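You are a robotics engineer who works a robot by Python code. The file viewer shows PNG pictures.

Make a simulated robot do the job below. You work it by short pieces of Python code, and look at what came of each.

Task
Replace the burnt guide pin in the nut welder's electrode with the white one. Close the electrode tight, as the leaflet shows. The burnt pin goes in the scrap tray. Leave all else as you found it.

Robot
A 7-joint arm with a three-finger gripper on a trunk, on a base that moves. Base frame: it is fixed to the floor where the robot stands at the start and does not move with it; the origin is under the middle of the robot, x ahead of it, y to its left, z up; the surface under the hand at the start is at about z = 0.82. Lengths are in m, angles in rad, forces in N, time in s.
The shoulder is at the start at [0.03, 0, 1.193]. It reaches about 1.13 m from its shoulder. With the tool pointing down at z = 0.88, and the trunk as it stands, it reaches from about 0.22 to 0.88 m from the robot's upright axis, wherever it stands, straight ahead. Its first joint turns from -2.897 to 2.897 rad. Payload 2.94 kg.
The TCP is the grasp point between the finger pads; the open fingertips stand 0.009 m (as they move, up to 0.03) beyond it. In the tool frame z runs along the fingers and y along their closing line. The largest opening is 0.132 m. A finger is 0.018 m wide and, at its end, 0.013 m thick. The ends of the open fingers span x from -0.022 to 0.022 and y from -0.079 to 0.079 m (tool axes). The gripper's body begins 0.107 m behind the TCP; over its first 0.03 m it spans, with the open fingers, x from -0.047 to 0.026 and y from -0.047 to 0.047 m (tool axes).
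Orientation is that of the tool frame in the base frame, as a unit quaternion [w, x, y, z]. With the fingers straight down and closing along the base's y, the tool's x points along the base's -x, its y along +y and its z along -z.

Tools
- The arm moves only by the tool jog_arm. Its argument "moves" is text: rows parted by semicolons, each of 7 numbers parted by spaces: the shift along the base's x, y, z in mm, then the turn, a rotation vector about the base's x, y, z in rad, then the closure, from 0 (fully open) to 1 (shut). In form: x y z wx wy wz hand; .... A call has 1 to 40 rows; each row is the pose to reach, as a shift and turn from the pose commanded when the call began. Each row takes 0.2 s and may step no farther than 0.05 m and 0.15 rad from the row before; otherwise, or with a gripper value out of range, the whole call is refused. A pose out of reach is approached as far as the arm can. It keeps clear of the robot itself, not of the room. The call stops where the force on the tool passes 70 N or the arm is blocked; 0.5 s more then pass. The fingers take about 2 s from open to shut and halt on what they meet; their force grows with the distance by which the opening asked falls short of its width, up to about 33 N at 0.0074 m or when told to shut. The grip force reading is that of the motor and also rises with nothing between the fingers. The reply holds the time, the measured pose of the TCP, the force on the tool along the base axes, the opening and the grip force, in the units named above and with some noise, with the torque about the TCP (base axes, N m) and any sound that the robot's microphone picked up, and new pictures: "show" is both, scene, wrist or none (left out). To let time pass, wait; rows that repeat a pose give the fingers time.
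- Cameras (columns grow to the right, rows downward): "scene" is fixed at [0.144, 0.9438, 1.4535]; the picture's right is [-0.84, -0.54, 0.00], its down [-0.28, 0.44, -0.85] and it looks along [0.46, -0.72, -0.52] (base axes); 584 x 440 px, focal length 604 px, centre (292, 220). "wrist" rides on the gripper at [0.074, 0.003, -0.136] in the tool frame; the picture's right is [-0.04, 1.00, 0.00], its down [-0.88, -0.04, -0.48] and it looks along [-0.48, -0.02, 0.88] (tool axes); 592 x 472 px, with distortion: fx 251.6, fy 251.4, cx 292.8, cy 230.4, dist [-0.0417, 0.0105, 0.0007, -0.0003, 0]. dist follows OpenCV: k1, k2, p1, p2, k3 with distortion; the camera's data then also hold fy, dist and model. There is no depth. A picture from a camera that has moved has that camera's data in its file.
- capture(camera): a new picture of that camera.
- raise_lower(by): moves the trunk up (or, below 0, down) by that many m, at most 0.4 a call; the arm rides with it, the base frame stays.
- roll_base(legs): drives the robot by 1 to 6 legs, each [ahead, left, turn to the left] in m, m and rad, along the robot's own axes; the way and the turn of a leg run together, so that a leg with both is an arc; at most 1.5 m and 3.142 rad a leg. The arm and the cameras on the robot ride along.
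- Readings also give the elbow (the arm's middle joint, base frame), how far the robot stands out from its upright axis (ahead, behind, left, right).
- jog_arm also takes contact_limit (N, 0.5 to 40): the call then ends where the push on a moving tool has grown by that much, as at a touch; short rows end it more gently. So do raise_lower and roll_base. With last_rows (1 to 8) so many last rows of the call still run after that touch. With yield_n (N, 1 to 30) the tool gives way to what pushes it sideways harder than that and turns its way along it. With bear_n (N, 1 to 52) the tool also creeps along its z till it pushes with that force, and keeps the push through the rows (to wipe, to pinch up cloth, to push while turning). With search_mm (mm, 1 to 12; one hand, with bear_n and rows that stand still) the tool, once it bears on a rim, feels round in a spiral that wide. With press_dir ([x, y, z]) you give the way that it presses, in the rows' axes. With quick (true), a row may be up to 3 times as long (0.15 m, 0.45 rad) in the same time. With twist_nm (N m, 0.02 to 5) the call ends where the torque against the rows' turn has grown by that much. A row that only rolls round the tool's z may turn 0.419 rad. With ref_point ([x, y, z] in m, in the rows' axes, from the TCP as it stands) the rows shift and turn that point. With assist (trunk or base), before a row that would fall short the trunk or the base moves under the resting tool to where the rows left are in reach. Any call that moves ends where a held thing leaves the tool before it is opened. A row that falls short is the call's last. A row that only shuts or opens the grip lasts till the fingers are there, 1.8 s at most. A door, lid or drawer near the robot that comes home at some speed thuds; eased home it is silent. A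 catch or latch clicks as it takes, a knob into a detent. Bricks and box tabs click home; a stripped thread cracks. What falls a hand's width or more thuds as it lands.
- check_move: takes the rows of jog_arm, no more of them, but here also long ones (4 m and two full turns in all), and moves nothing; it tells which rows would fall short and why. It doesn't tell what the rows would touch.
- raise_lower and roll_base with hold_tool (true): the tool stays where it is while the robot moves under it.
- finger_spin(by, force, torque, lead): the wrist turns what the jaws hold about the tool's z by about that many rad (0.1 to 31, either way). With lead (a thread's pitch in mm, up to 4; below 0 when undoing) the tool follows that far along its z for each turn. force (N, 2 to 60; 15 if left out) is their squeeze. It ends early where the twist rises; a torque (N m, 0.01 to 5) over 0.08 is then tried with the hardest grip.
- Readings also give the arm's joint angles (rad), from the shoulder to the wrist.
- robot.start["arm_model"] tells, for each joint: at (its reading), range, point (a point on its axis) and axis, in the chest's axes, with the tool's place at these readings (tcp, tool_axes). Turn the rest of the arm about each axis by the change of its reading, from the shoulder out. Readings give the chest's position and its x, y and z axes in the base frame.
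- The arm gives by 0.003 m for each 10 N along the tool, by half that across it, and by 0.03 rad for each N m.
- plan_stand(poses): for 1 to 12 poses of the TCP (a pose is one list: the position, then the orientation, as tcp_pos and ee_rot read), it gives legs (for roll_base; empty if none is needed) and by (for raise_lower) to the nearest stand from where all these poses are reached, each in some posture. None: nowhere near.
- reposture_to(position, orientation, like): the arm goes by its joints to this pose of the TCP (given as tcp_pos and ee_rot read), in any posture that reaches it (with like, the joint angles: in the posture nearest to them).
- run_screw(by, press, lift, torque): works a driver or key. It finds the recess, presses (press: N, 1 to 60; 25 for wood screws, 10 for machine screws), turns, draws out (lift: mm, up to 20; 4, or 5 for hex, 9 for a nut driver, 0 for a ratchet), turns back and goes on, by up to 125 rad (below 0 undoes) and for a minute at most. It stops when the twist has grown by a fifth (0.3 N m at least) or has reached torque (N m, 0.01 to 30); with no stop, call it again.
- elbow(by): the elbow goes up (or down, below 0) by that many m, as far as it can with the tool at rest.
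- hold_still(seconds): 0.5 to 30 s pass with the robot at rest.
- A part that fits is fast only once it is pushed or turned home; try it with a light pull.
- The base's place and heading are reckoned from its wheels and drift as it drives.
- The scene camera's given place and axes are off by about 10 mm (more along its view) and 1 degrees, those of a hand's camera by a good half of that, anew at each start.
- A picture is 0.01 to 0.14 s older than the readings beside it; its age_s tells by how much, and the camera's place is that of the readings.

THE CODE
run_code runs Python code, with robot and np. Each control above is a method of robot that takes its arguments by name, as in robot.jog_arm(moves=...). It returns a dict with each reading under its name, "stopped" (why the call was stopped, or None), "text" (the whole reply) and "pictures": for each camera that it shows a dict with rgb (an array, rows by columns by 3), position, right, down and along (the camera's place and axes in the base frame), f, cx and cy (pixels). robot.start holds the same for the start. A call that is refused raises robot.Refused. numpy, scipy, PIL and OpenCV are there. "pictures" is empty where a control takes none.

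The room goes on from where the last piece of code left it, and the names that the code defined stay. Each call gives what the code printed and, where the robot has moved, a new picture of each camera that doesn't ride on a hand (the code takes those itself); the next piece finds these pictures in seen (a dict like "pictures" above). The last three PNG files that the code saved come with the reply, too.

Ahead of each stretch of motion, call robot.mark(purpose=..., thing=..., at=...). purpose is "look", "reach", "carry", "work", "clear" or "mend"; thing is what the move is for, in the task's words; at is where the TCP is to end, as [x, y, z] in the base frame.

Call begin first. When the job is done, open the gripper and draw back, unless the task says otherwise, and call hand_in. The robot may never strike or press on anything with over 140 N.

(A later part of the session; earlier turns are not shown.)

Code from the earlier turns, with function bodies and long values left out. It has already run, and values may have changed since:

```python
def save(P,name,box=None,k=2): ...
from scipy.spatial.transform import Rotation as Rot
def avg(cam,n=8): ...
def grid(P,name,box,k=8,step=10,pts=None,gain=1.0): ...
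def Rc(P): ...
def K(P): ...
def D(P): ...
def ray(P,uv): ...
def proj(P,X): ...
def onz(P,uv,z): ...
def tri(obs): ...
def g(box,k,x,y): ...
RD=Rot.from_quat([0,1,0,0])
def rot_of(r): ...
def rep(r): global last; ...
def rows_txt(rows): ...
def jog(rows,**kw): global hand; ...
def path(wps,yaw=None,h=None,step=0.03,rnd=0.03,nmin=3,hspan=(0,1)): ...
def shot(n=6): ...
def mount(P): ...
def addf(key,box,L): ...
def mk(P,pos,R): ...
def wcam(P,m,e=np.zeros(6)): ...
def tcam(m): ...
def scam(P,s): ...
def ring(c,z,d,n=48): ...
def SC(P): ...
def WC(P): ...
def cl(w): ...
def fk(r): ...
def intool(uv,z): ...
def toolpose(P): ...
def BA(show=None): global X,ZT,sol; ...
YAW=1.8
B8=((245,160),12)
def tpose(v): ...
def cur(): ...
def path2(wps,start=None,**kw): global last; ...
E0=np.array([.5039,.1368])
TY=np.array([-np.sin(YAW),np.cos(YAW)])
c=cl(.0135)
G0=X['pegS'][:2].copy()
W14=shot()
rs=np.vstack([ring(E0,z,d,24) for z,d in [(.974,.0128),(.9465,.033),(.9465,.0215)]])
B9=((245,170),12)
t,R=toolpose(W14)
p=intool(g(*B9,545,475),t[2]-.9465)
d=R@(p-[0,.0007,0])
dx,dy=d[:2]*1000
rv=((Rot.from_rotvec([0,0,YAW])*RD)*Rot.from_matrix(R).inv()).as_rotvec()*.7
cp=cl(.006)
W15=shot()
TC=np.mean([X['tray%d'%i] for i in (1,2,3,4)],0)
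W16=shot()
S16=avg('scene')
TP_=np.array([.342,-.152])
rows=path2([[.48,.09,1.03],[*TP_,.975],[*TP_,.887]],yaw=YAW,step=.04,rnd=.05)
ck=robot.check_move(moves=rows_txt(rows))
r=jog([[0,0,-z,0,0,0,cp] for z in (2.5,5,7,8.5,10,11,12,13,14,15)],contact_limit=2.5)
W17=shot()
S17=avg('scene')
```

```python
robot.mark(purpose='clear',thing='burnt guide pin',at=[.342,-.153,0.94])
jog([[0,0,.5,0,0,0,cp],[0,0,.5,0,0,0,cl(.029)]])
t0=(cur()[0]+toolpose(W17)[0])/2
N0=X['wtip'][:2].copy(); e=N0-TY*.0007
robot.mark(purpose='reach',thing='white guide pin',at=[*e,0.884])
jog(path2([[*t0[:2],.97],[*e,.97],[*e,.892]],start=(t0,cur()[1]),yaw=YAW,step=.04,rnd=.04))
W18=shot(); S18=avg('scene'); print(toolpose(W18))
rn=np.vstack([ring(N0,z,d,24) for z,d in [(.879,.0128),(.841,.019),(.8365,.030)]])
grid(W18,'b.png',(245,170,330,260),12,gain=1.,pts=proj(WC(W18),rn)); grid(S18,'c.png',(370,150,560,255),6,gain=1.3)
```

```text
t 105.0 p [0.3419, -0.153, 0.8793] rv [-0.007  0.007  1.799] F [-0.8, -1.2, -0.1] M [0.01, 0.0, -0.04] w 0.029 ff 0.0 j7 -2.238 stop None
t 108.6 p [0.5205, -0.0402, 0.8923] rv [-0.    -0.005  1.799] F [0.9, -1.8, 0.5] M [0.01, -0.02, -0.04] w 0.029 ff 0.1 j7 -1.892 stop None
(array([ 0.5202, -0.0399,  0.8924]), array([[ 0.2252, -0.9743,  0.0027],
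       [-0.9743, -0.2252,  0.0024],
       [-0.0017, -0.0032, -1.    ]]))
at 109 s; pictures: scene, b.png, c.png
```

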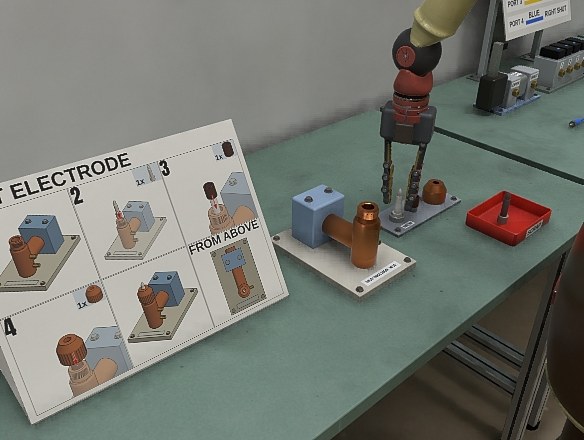

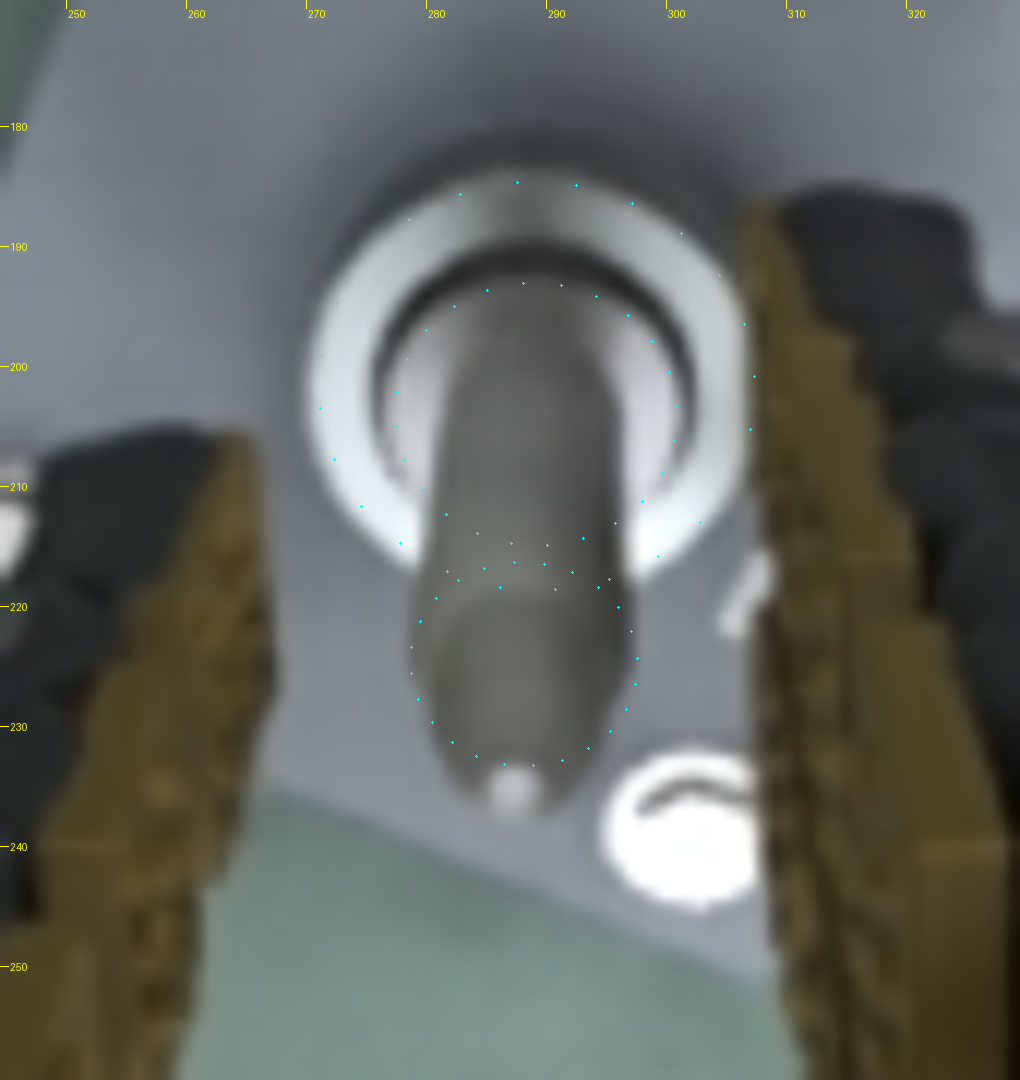

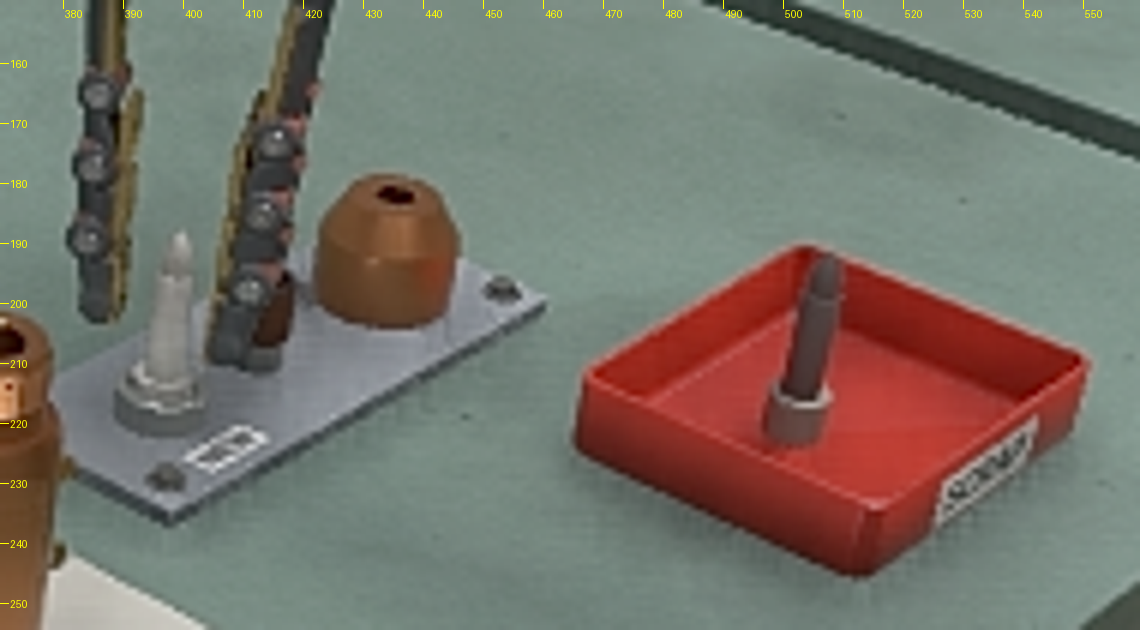

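```python
t,R=toolpose(W18); p=intool(g(*B9,532,408),t[2]-.841); d=R@(p-[0,.0007,0]); print(p,d)
dx,dy=d[:2]*1000
rv=((Rot.from_rotvec([0,0,YAW])*RD)*Rot.from_matrix(R).inv()).as_rotvec()*.6
r=jog([[dx*.6,dy*.6,-4,*rv,cl(.025)],[dx,dy,-8,*rv,cl(.021)],[dx,dy,-8,*rv,cp],[dx,dy,-8,*rv,cp],[dx,dy,-8,*rv,cp]]); print(r.get('mean force'))
W19=shot(); print(toolpose(W19))
grid(W19,'b.png',(245,170,330,260),12,gain=1.3,pts=proj(WC(W19),rn))
```

```text
[0.0011 0.0011 0.0514] [-0.     -0.0011 -0.0514]
t 111.0 p [0.5191, -0.0423, 0.8846] rv [-0.    -0.002  1.809] F [0.1, 0.3, -0.1] M [0.03, -0.03, -0.01] w 0.0115 ff 17.7 j7 -1.906 stop None
[0.01, 0.0, 0.12]
(array([ 0.5193, -0.0418,  0.8846]), array([[ 0.2341, -0.9722,  0.0011],
       [-0.9722, -0.2341,  0.0023],
       [-0.002 , -0.0016, -1.    ]]))
at 111 s; pictures: scene, b.png
```

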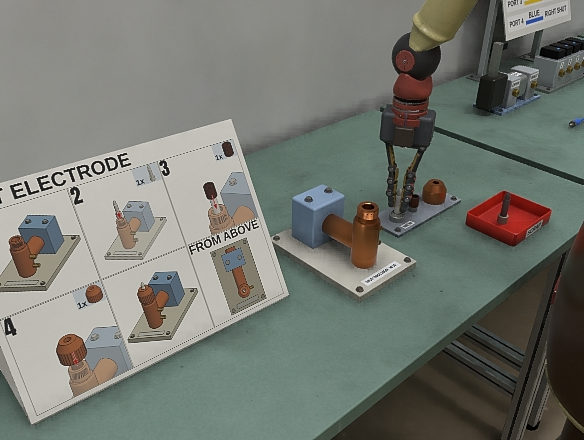

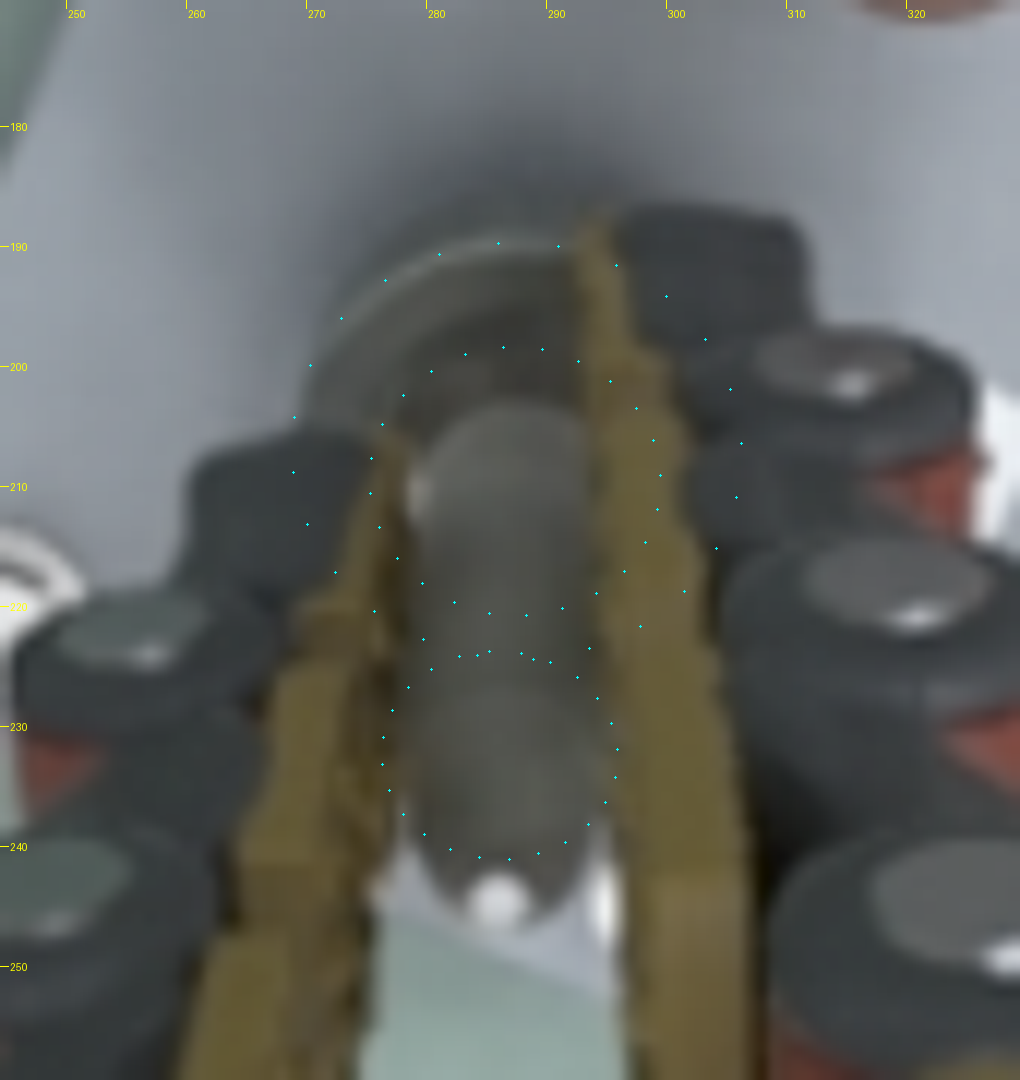

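```python
e=E0-TY*.0007
robot.mark(purpose='carry',thing='white guide pin into the electrode',at=[*e,0.979])
t0=toolpose(W19)[0]
jog(path2([[*t0[:2],.99],[.51,.07,1.04],[*e,1.04],[*e,1.012]],yaw=YAW,step=.032,rnd=.04))
W20=shot(); S20=avg('scene'); print(toolpose(W20))
rs=np.vstack([ring(E0,z,d,24) for z,d in [(.9465,.033),(.9465,.0215)]])
grid(W20,'b.png',(245,160,330,255),12,gain=1.2,pts=proj(WC(W20),rs)); grid(S20,'c.png',(345,165,395,220),18,gain=1.3)
```

```text
t 115.3 p [0.5048, 0.137, 1.0127] rv [0.007 0.005 1.799] F [-0.4, -0.4, -1.2] M [-0.02, 0.03, -0.03] w 0.0115 ff 17.8 j7 -1.527 stop None
(array([0.5048, 0.1374, 1.0125]), array([[ 0.2261, -0.9741, -0.0068],
       [-0.9741, -0.2261,  0.0007],
       [-0.0022,  0.0065, -1.    ]]))
at 115 s; pictures: scene, b.png, c.png
```

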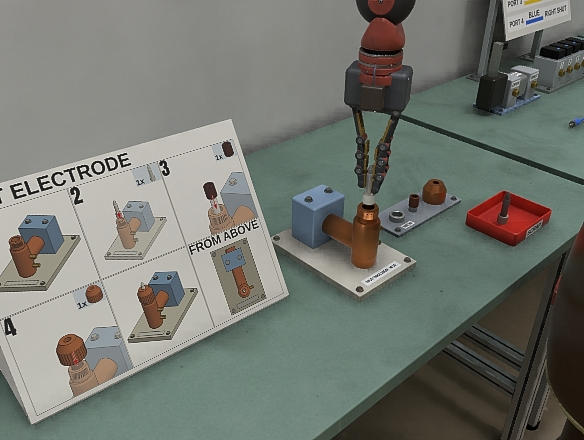

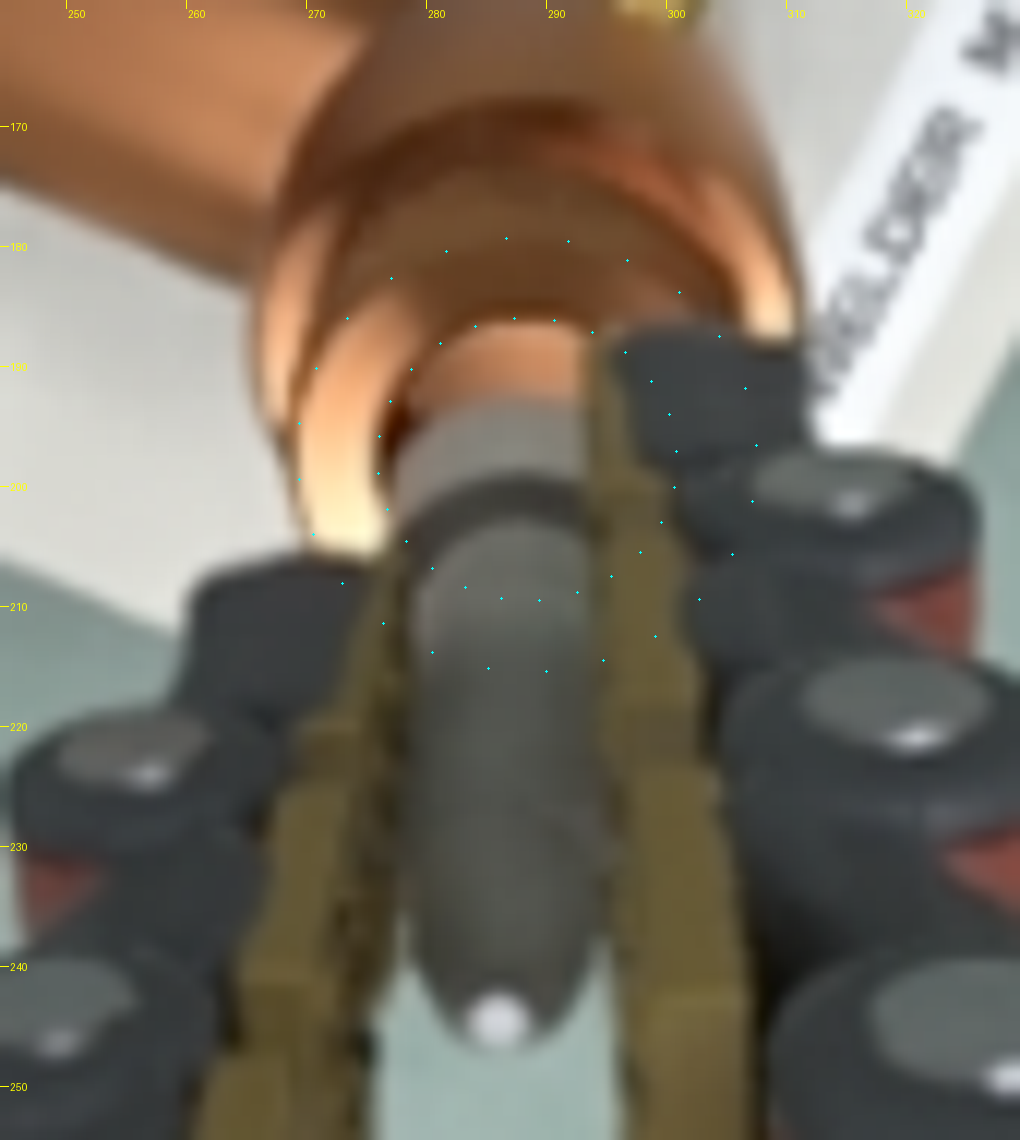

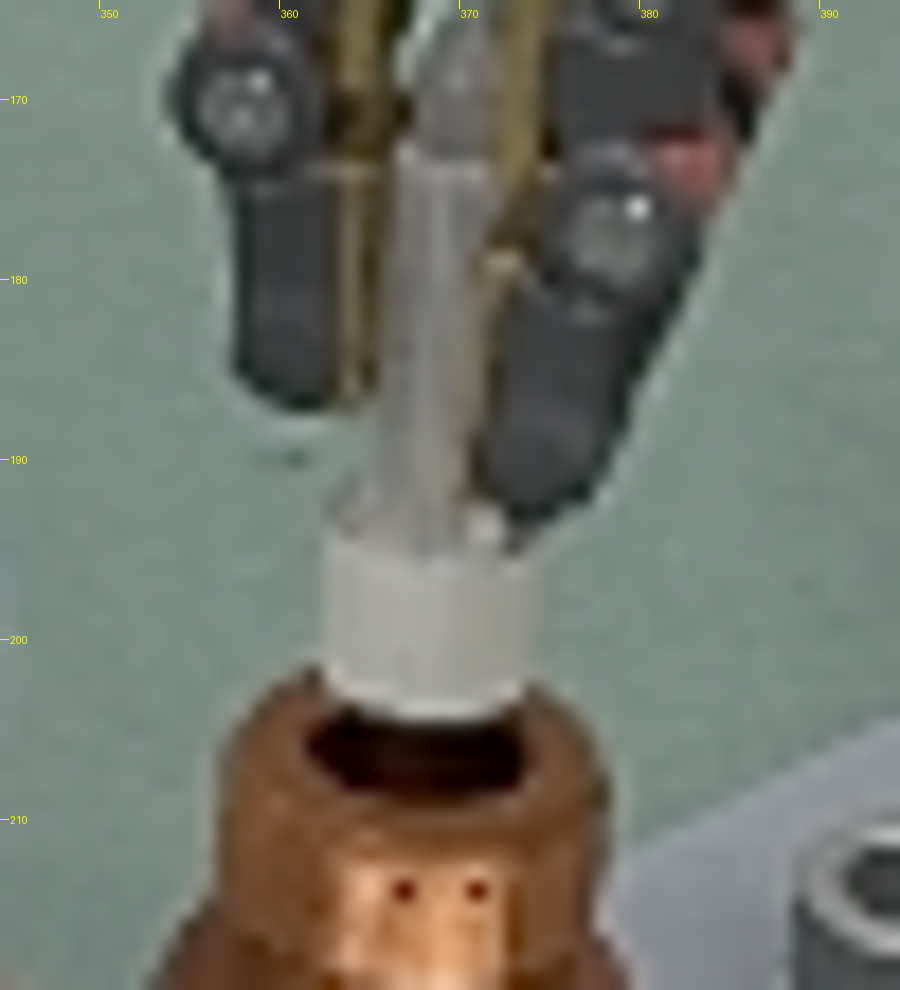

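```python
r=jog([[.2,-.3,-z,0,0,0,cp] for z in (3,6,8,10,13,17,21,25,29,31.5,33,34,35,36,37)],contact_limit=3)
W21=shot(); S21=avg('scene'); print(toolpose(W21))
grid(W21,'b.png',(245,170,330,260),12,gain=1.2,pts=proj(WC(W21),rs)); grid(S21,'c.png',(345,165,395,220),18,gain=1.3)
```

```text
t 117.0 p [0.5048, 0.1371, 1.0028] rv [0.005 0.002 1.802] F [-1.0, 0.2, -0.3] M [-0.04, 0.05, 0.01] w 0.0115 ff 17.8 j7 -1.525 stop stopped in row 6: the force on the tool changed by as much as was asked; the commanded pose now lies on the row's line, as far along as the tool got
(array([0.5057, 0.1375, 1.003 ]), array([[ 0.2272, -0.9738, -0.0055],
       [-0.9738, -0.2272,  0.0003],
       [-0.0015,  0.0053, -1.    ]]))
at 117 s; pictures: scene, b.png, c.png
```

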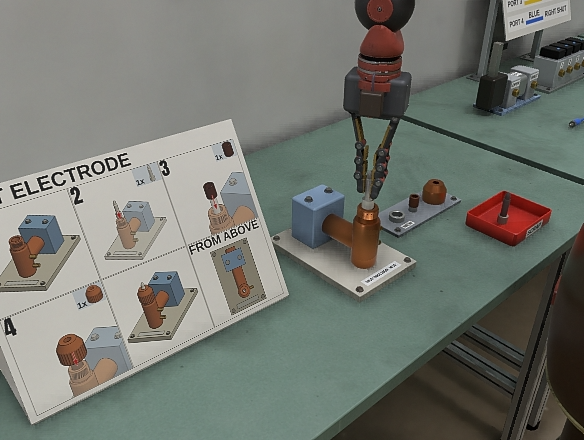

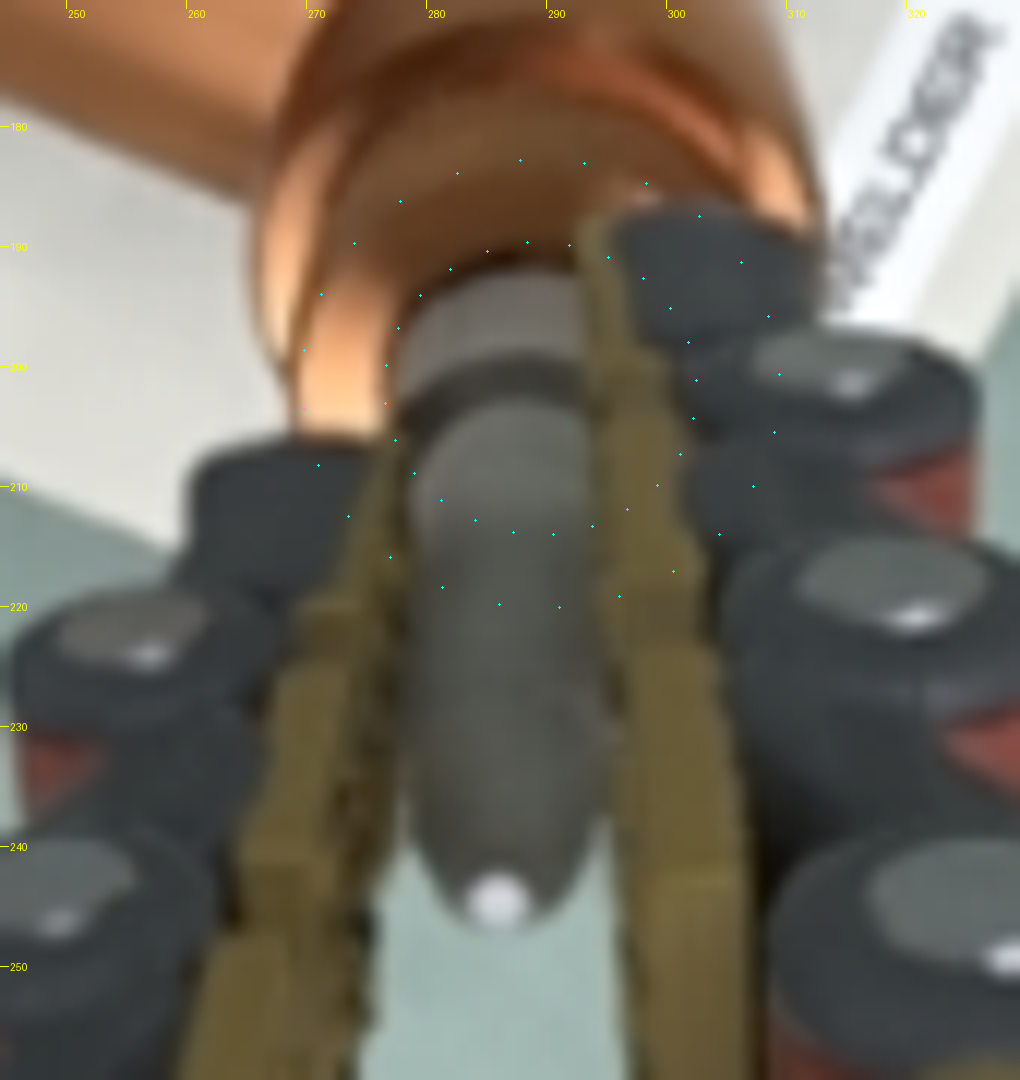

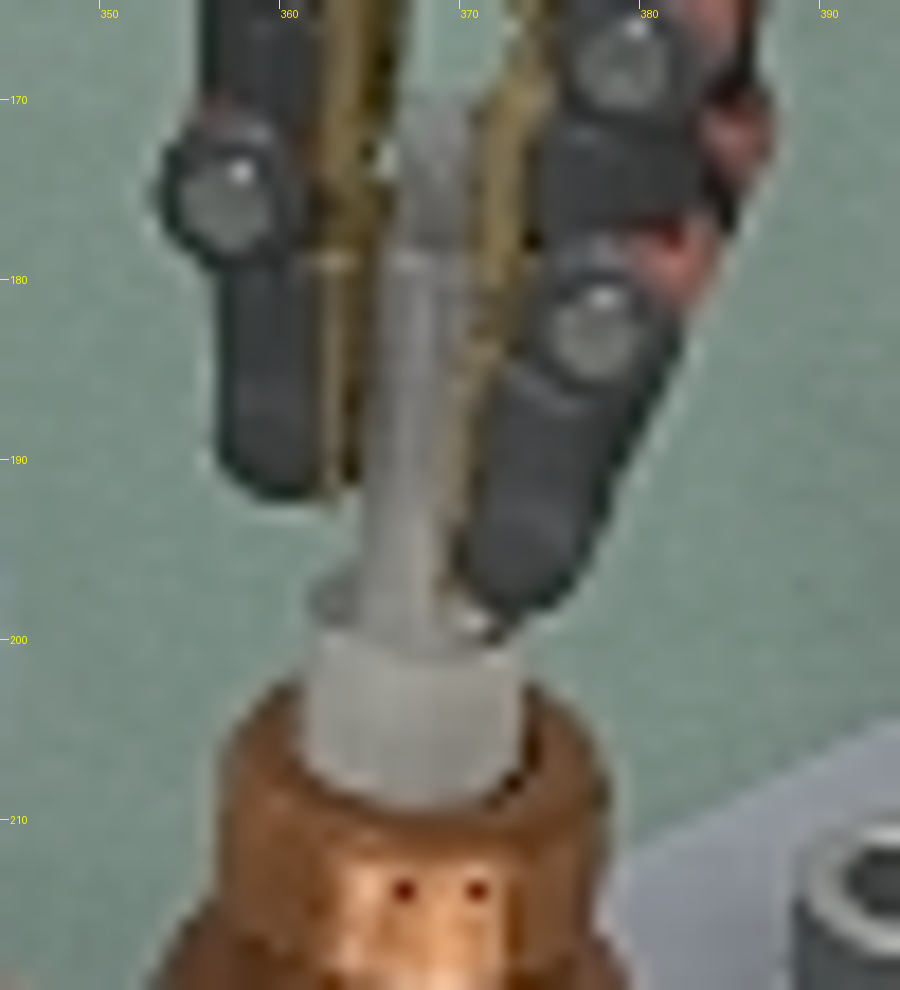

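```python
r=jog([[-.8,-.5,-z,0,0,0,cp] for z in (0,1,3,6,10,14,18,21,23,24,25,26,27)],contact_limit=4)
W21=shot(); S21=avg('scene'); print(toolpose(W21))
grid(W21,'b.png',(245,170,330,260),12,gain=1.2,pts=proj(WC(W21),rs)); grid(S21,'c.png',(345,165,395,220),18,gain=1.3)
```

```text
t 119.6 p [0.5054, 0.1349, 0.981] rv [0.007 0.002 1.801] F [-1.1, 0.3, 0.0] M [-0.03, 0.04, -0.01] w 0.0115 ff 17.3 j7 -1.529 stop stopped in row 11: the force on the tool changed by as much as was asked; the commanded pose now lies on the row's line, as far along as the tool got
(array([0.5058, 0.1359, 0.9812]), array([[ 0.2271, -0.9739, -0.0061],
       [-0.9739, -0.2271,  0.0011],
       [-0.0024,  0.0057, -1.    ]]))
at 120 s; pictures: scene, b.png, c.png
```

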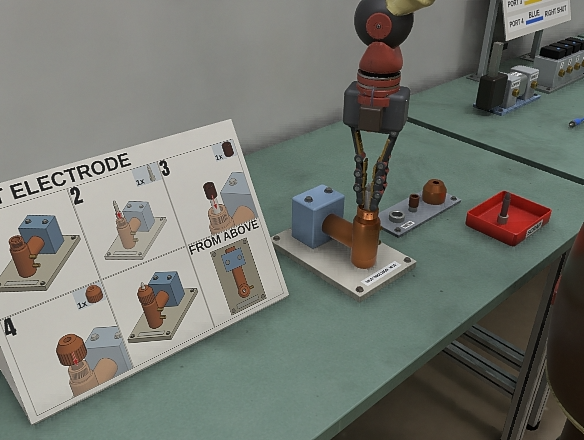

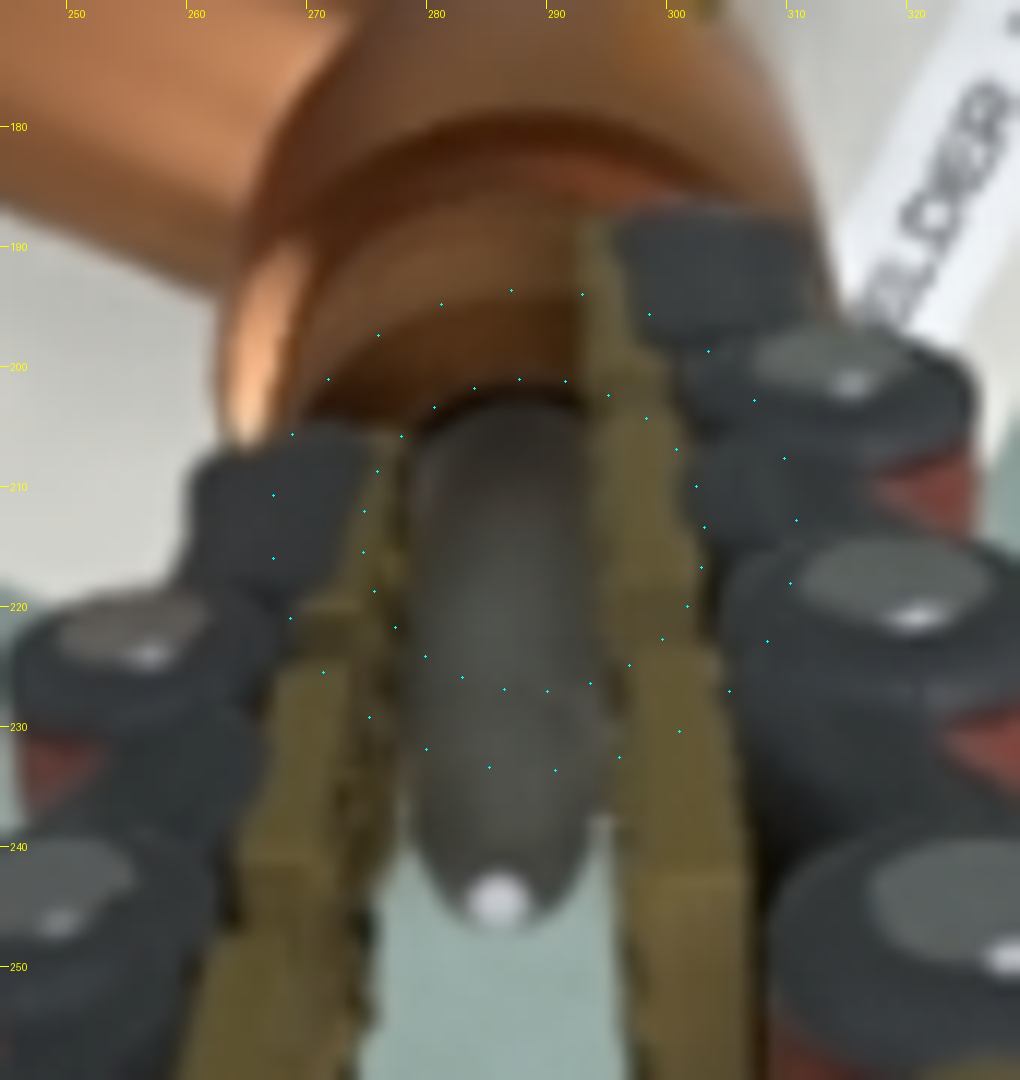

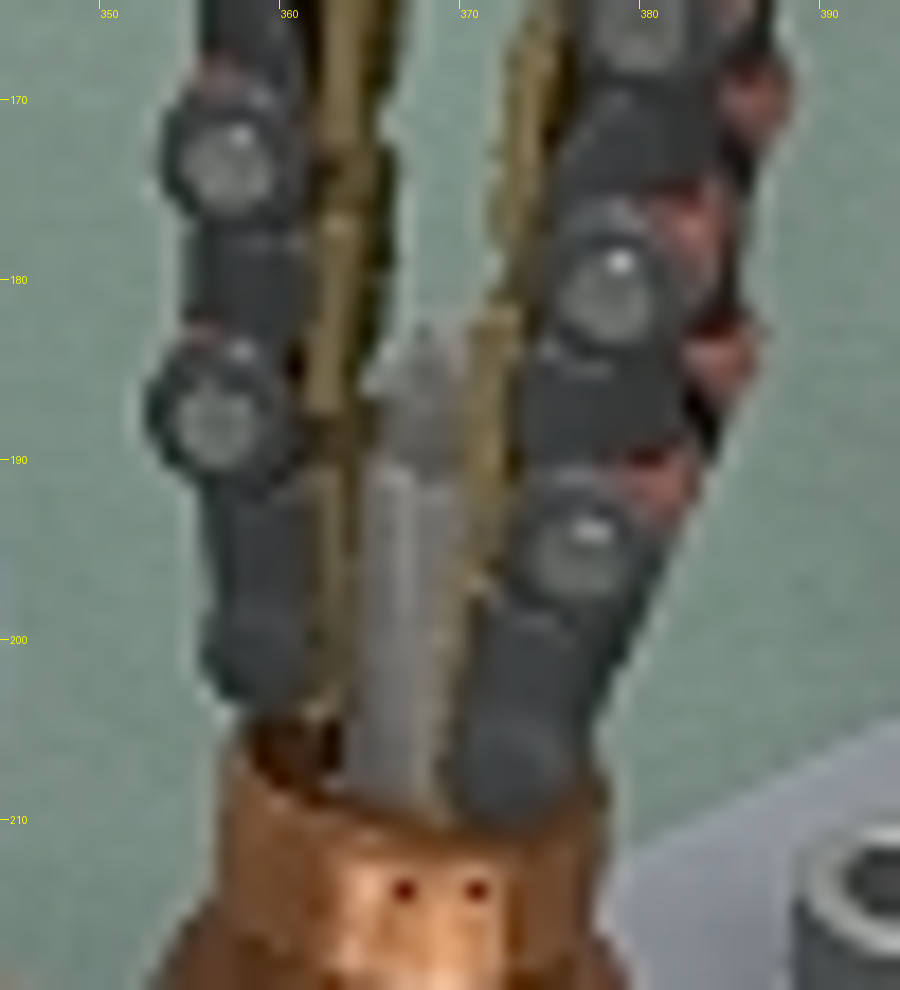

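```python
robot.mark(purpose='clear',thing='white guide pin',at=[.505,.136,1.04])
jog([[-.8,.3,-1.2,0,0,0,cp],[-.8,.3,-1.2,0,0,0,cp],[-.8,.3,-1.2,0,0,0,cl(.031)]])
W22=shot()
e=G0-TY*.0005
robot.mark(purpose='reach',thing='sleeve',at=[*e,0.877])
t0=cur()[0]
jog(path2([[*t0[:2],1.055],[*e,.98],[*e,.884]],yaw=YAW,step=.04,rnd=.04))
W23=shot(); S23=avg('scene'); print(toolpose(W23))
rg=np.vstack([ring(G0,z,d,24) for z,d in [(.8595,.019)]])
grid(W22,'a.png',(245,170,330,260),12,gain=1.2,pts=proj(WC(W22),rs));grid(W23,'b.png',(245,160,330,250),12,gain=1.4,pts=proj(WC(W23),rg)); grid(S23,'c.png',(345,165,445,225),11,gain=1.3)
```

```text
t 120.9 p [0.5045, 0.1358, 0.9795] rv [0.005 0.002 1.801] F [0.4, -0.9, -0.1] M [-0.01, 0.01, 0.0] w 0.0305 ff 0.1 j7 -1.527 stop None
t 125.0 p [0.5047, -0.0908, 0.883] rv [ 0.002 -0.     1.799] F [0.0, -0.4, -0.3] M [0.03, 0.02, 0.01] w 0.0305 ff 0.0 j7 -1.997 stop None
(array([ 0.5056, -0.0909,  0.8831]), array([[ 0.2257, -0.9742, -0.0004],
       [-0.9742, -0.2257,  0.0004],
       [-0.0005,  0.0003, -1.    ]]))
at 125 s; pictures: scene, a.png, b.png, c.png
```

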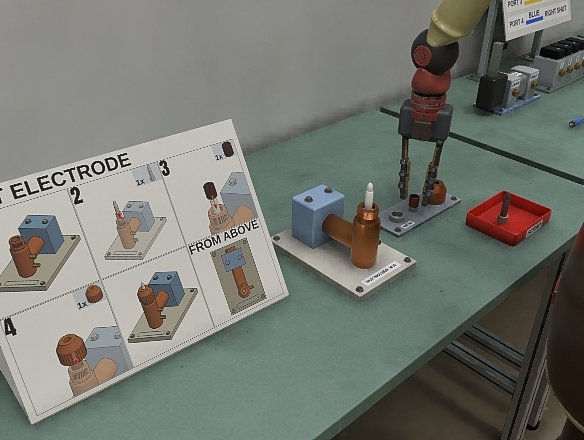

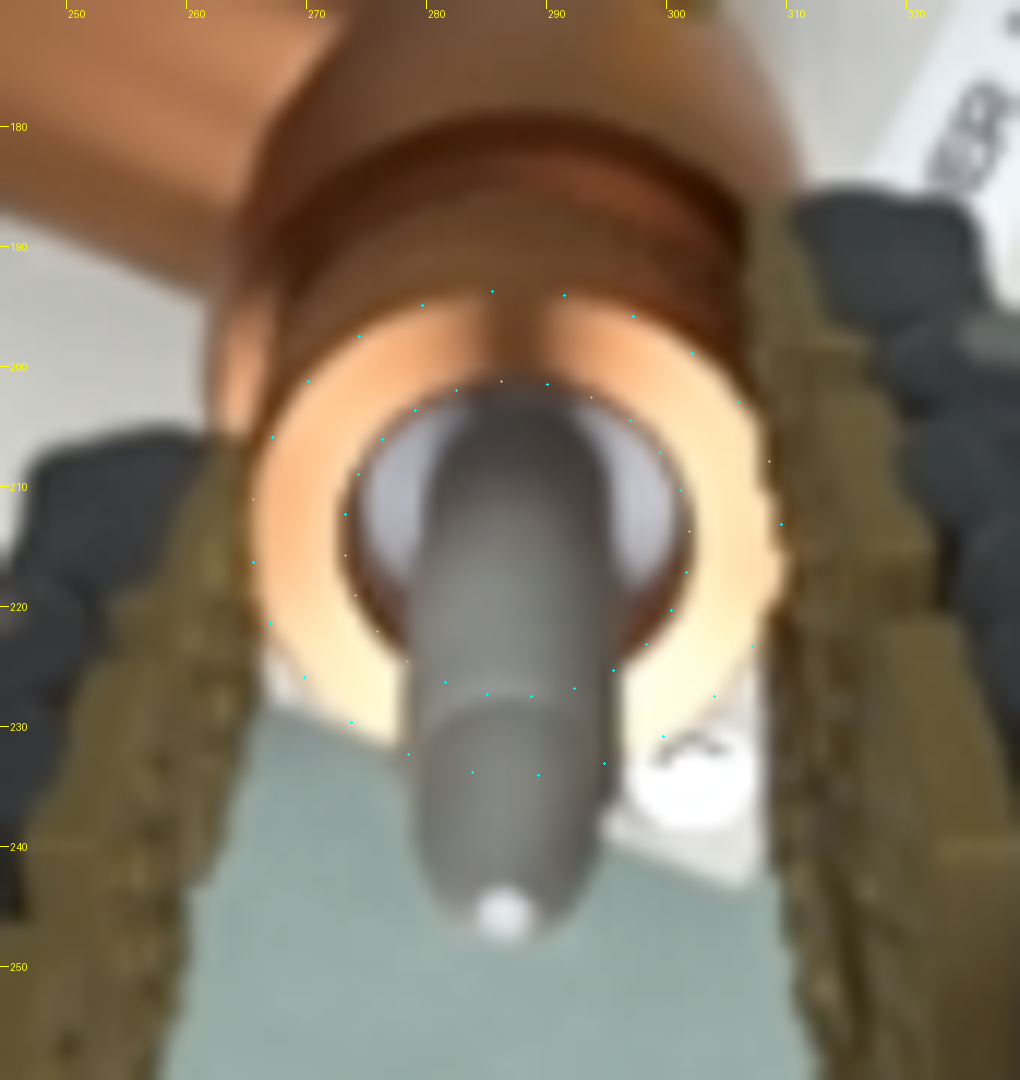

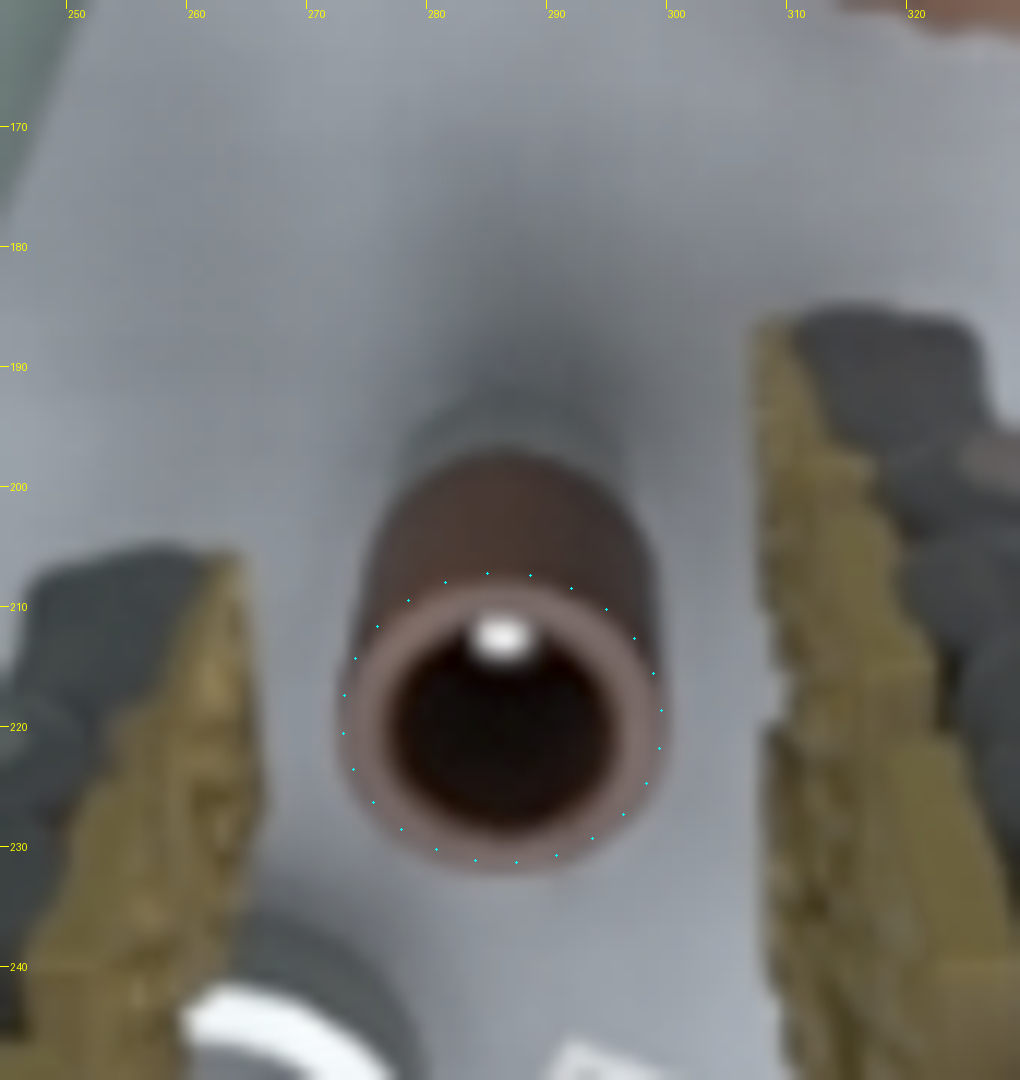

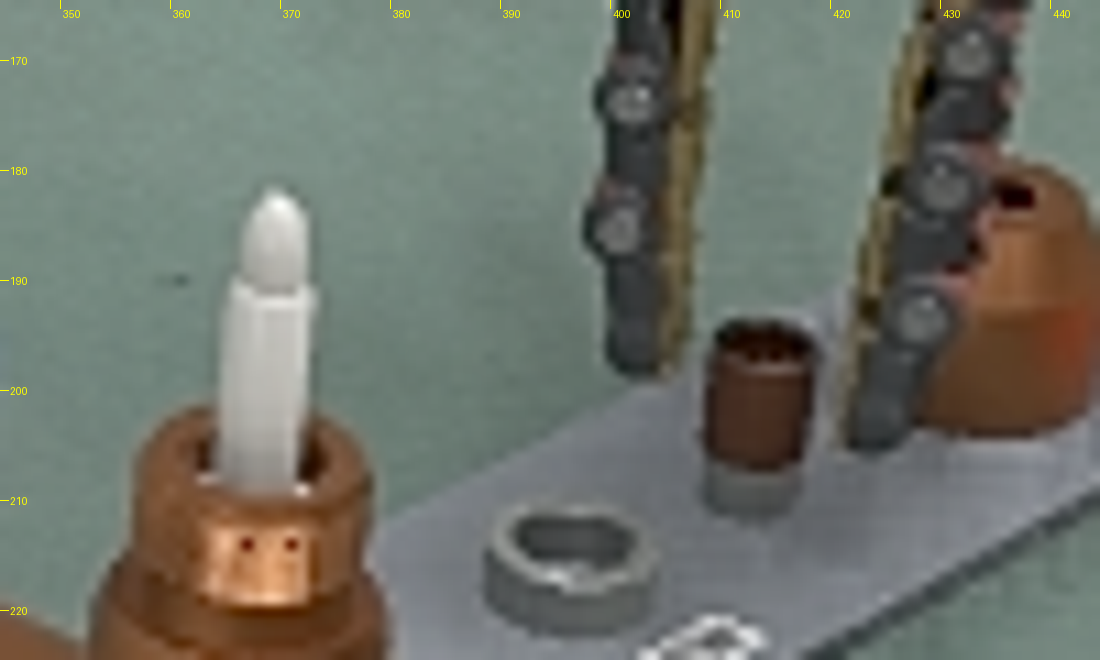

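```python
t,R=toolpose(W23); p=intool(g(*B8,503,728),t[2]-.8595); d=R@(p-[0,.0005,0]); print(p,d)
dx,dy=d[:2]*1000
r=jog([[dx*.6,dy*.6,-3,0,0,0,cl(.027)],[dx,dy,-5.7,0,0,0,cl(.024)],[dx,dy,-5.7,0,0,0,c],[dx,dy,-5.7,0,0,0,c]])
t0=cur()[0]; print(t0)
assert .017<r['grip_width']<.02 and r['finger_force']>10
e=E0-TY*.0005
robot.mark(purpose='carry',thing='sleeve over the white pin',at=[*e,0.978])
jog(path2([[*t0[:2],.99],[.505,.06,1.06],[*e,1.06],[*e,1.036]],yaw=YAW,step=.035,rnd=.04))
W24=shot(); S24=avg('scene'); print(toolpose(W24))
grid(W24,'b.png',(245,160,330,250),12,gain=1.2,pts=proj(WC(W24),rs)); grid(S24,'c.png',(345,155,395,215),17,gain=1.3)
```

```text
[-0.0007 -0.0002  0.0236] [ 0.0006  0.0009 -0.0236]
t 127.3 p [0.5064, -0.0899, 0.8772] rv [-0.    -0.009  1.799] F [0.6, -0.1, 1.2] M [0.02, 0.0, 0.01] w 0.0188 ff 19.1 j7 -2.005 stop None
[ 0.5064 -0.0895  0.8768]
t 131.7 p [0.5034, 0.1362, 1.037] rv [-0.     0.007  1.801] F [0.7, 0.9, -1.0] M [0.01, 0.04, 0.0] w 0.0188 ff 19.1 j7 -1.518 stop None
(array([0.5036, 0.1364, 1.0368]), array([[ 0.2266, -0.974 , -0.0049],
       [-0.974 , -0.2266, -0.0052],
       [ 0.004 ,  0.0059, -1.    ]]))
at 132 s; pictures: scene, b.png, c.png
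```

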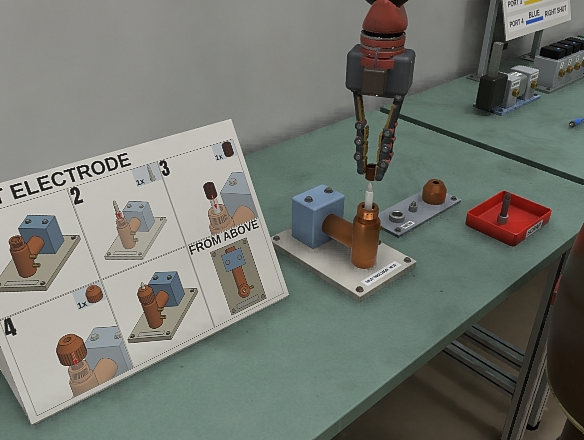

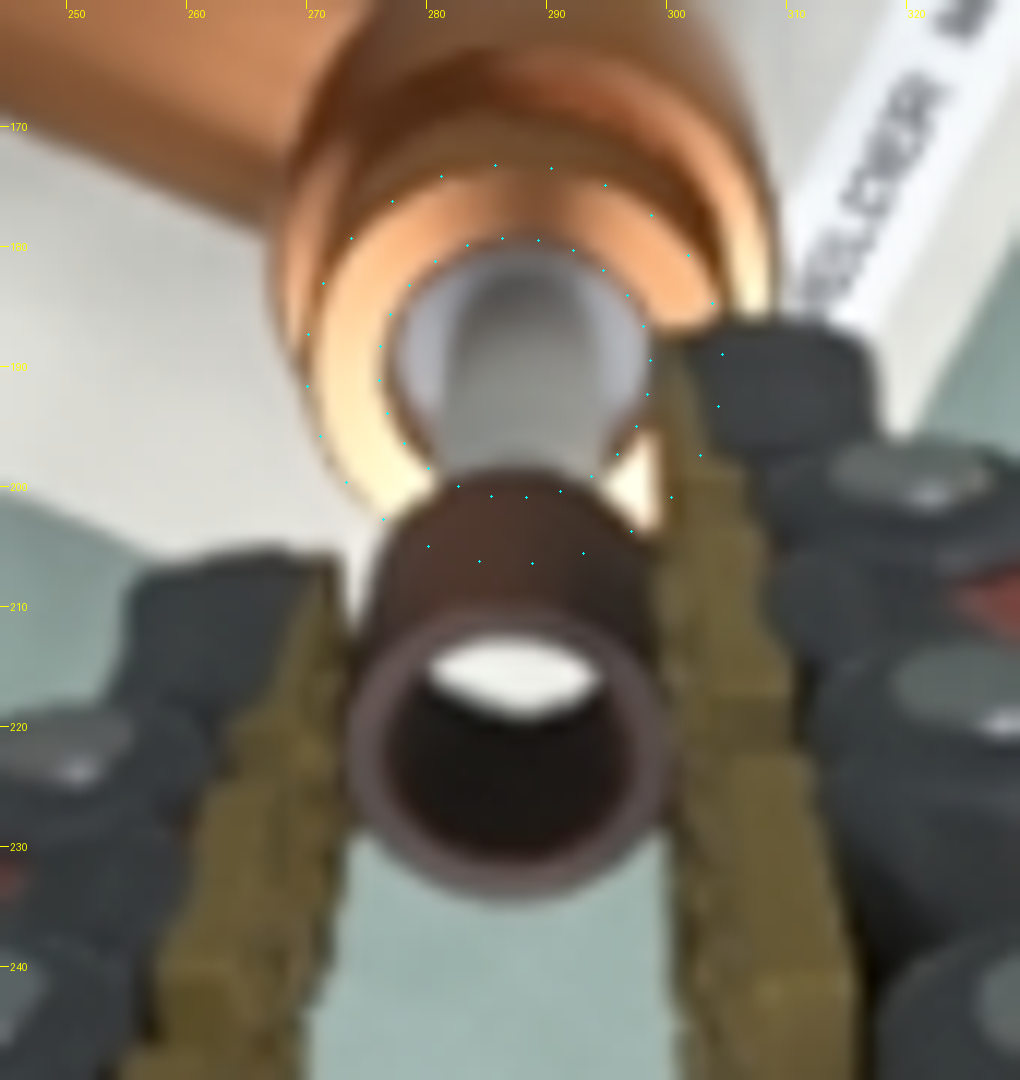

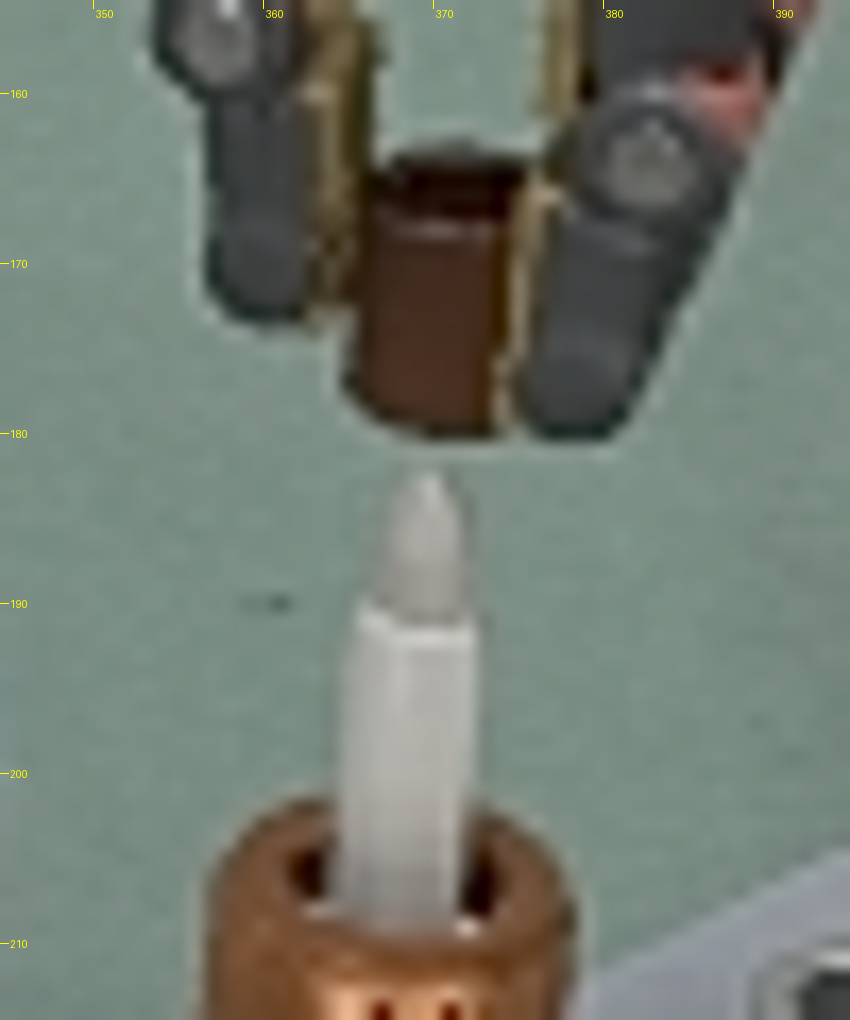

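```python
r=jog([[.4,.9,-z,0,0,0,c] for z in (3,7,12,16,19,21,23,26,31,36,41,45,48,50,52,55,57,58.5,59.5,60.5,61.5,62.5)],contact_limit=4)
W25=shot(); S25=avg('scene'); print(toolpose(W25))
grid(W25,'b.png',(245,170,330,260),12,gain=1.4,pts=proj(WC(W25),rs)); grid(S25,'c.png',(345,165,395,220),18,gain=1.3)
```

```text
t 135.7 p [0.5042, 0.1383, 0.9843] rv [-0.     0.007  1.801] F [-0.4, -0.4, 0.4] M [0.0, 0.01, -0.05] w 0.0188 ff 19.4 j7 -1.511 stop stopped in row 18: the force on the tool changed by as much as was asked; the commanded pose now lies on the row's line, as far along as the tool got
(array([0.5048, 0.1387, 0.9839]), array([[ 0.2274, -0.9738, -0.0036],
       [-0.9738, -0.2274, -0.0052],
       [ 0.0042,  0.0047, -1.    ]]))
at 136 s; pictures: scene, b.png, c.png
```

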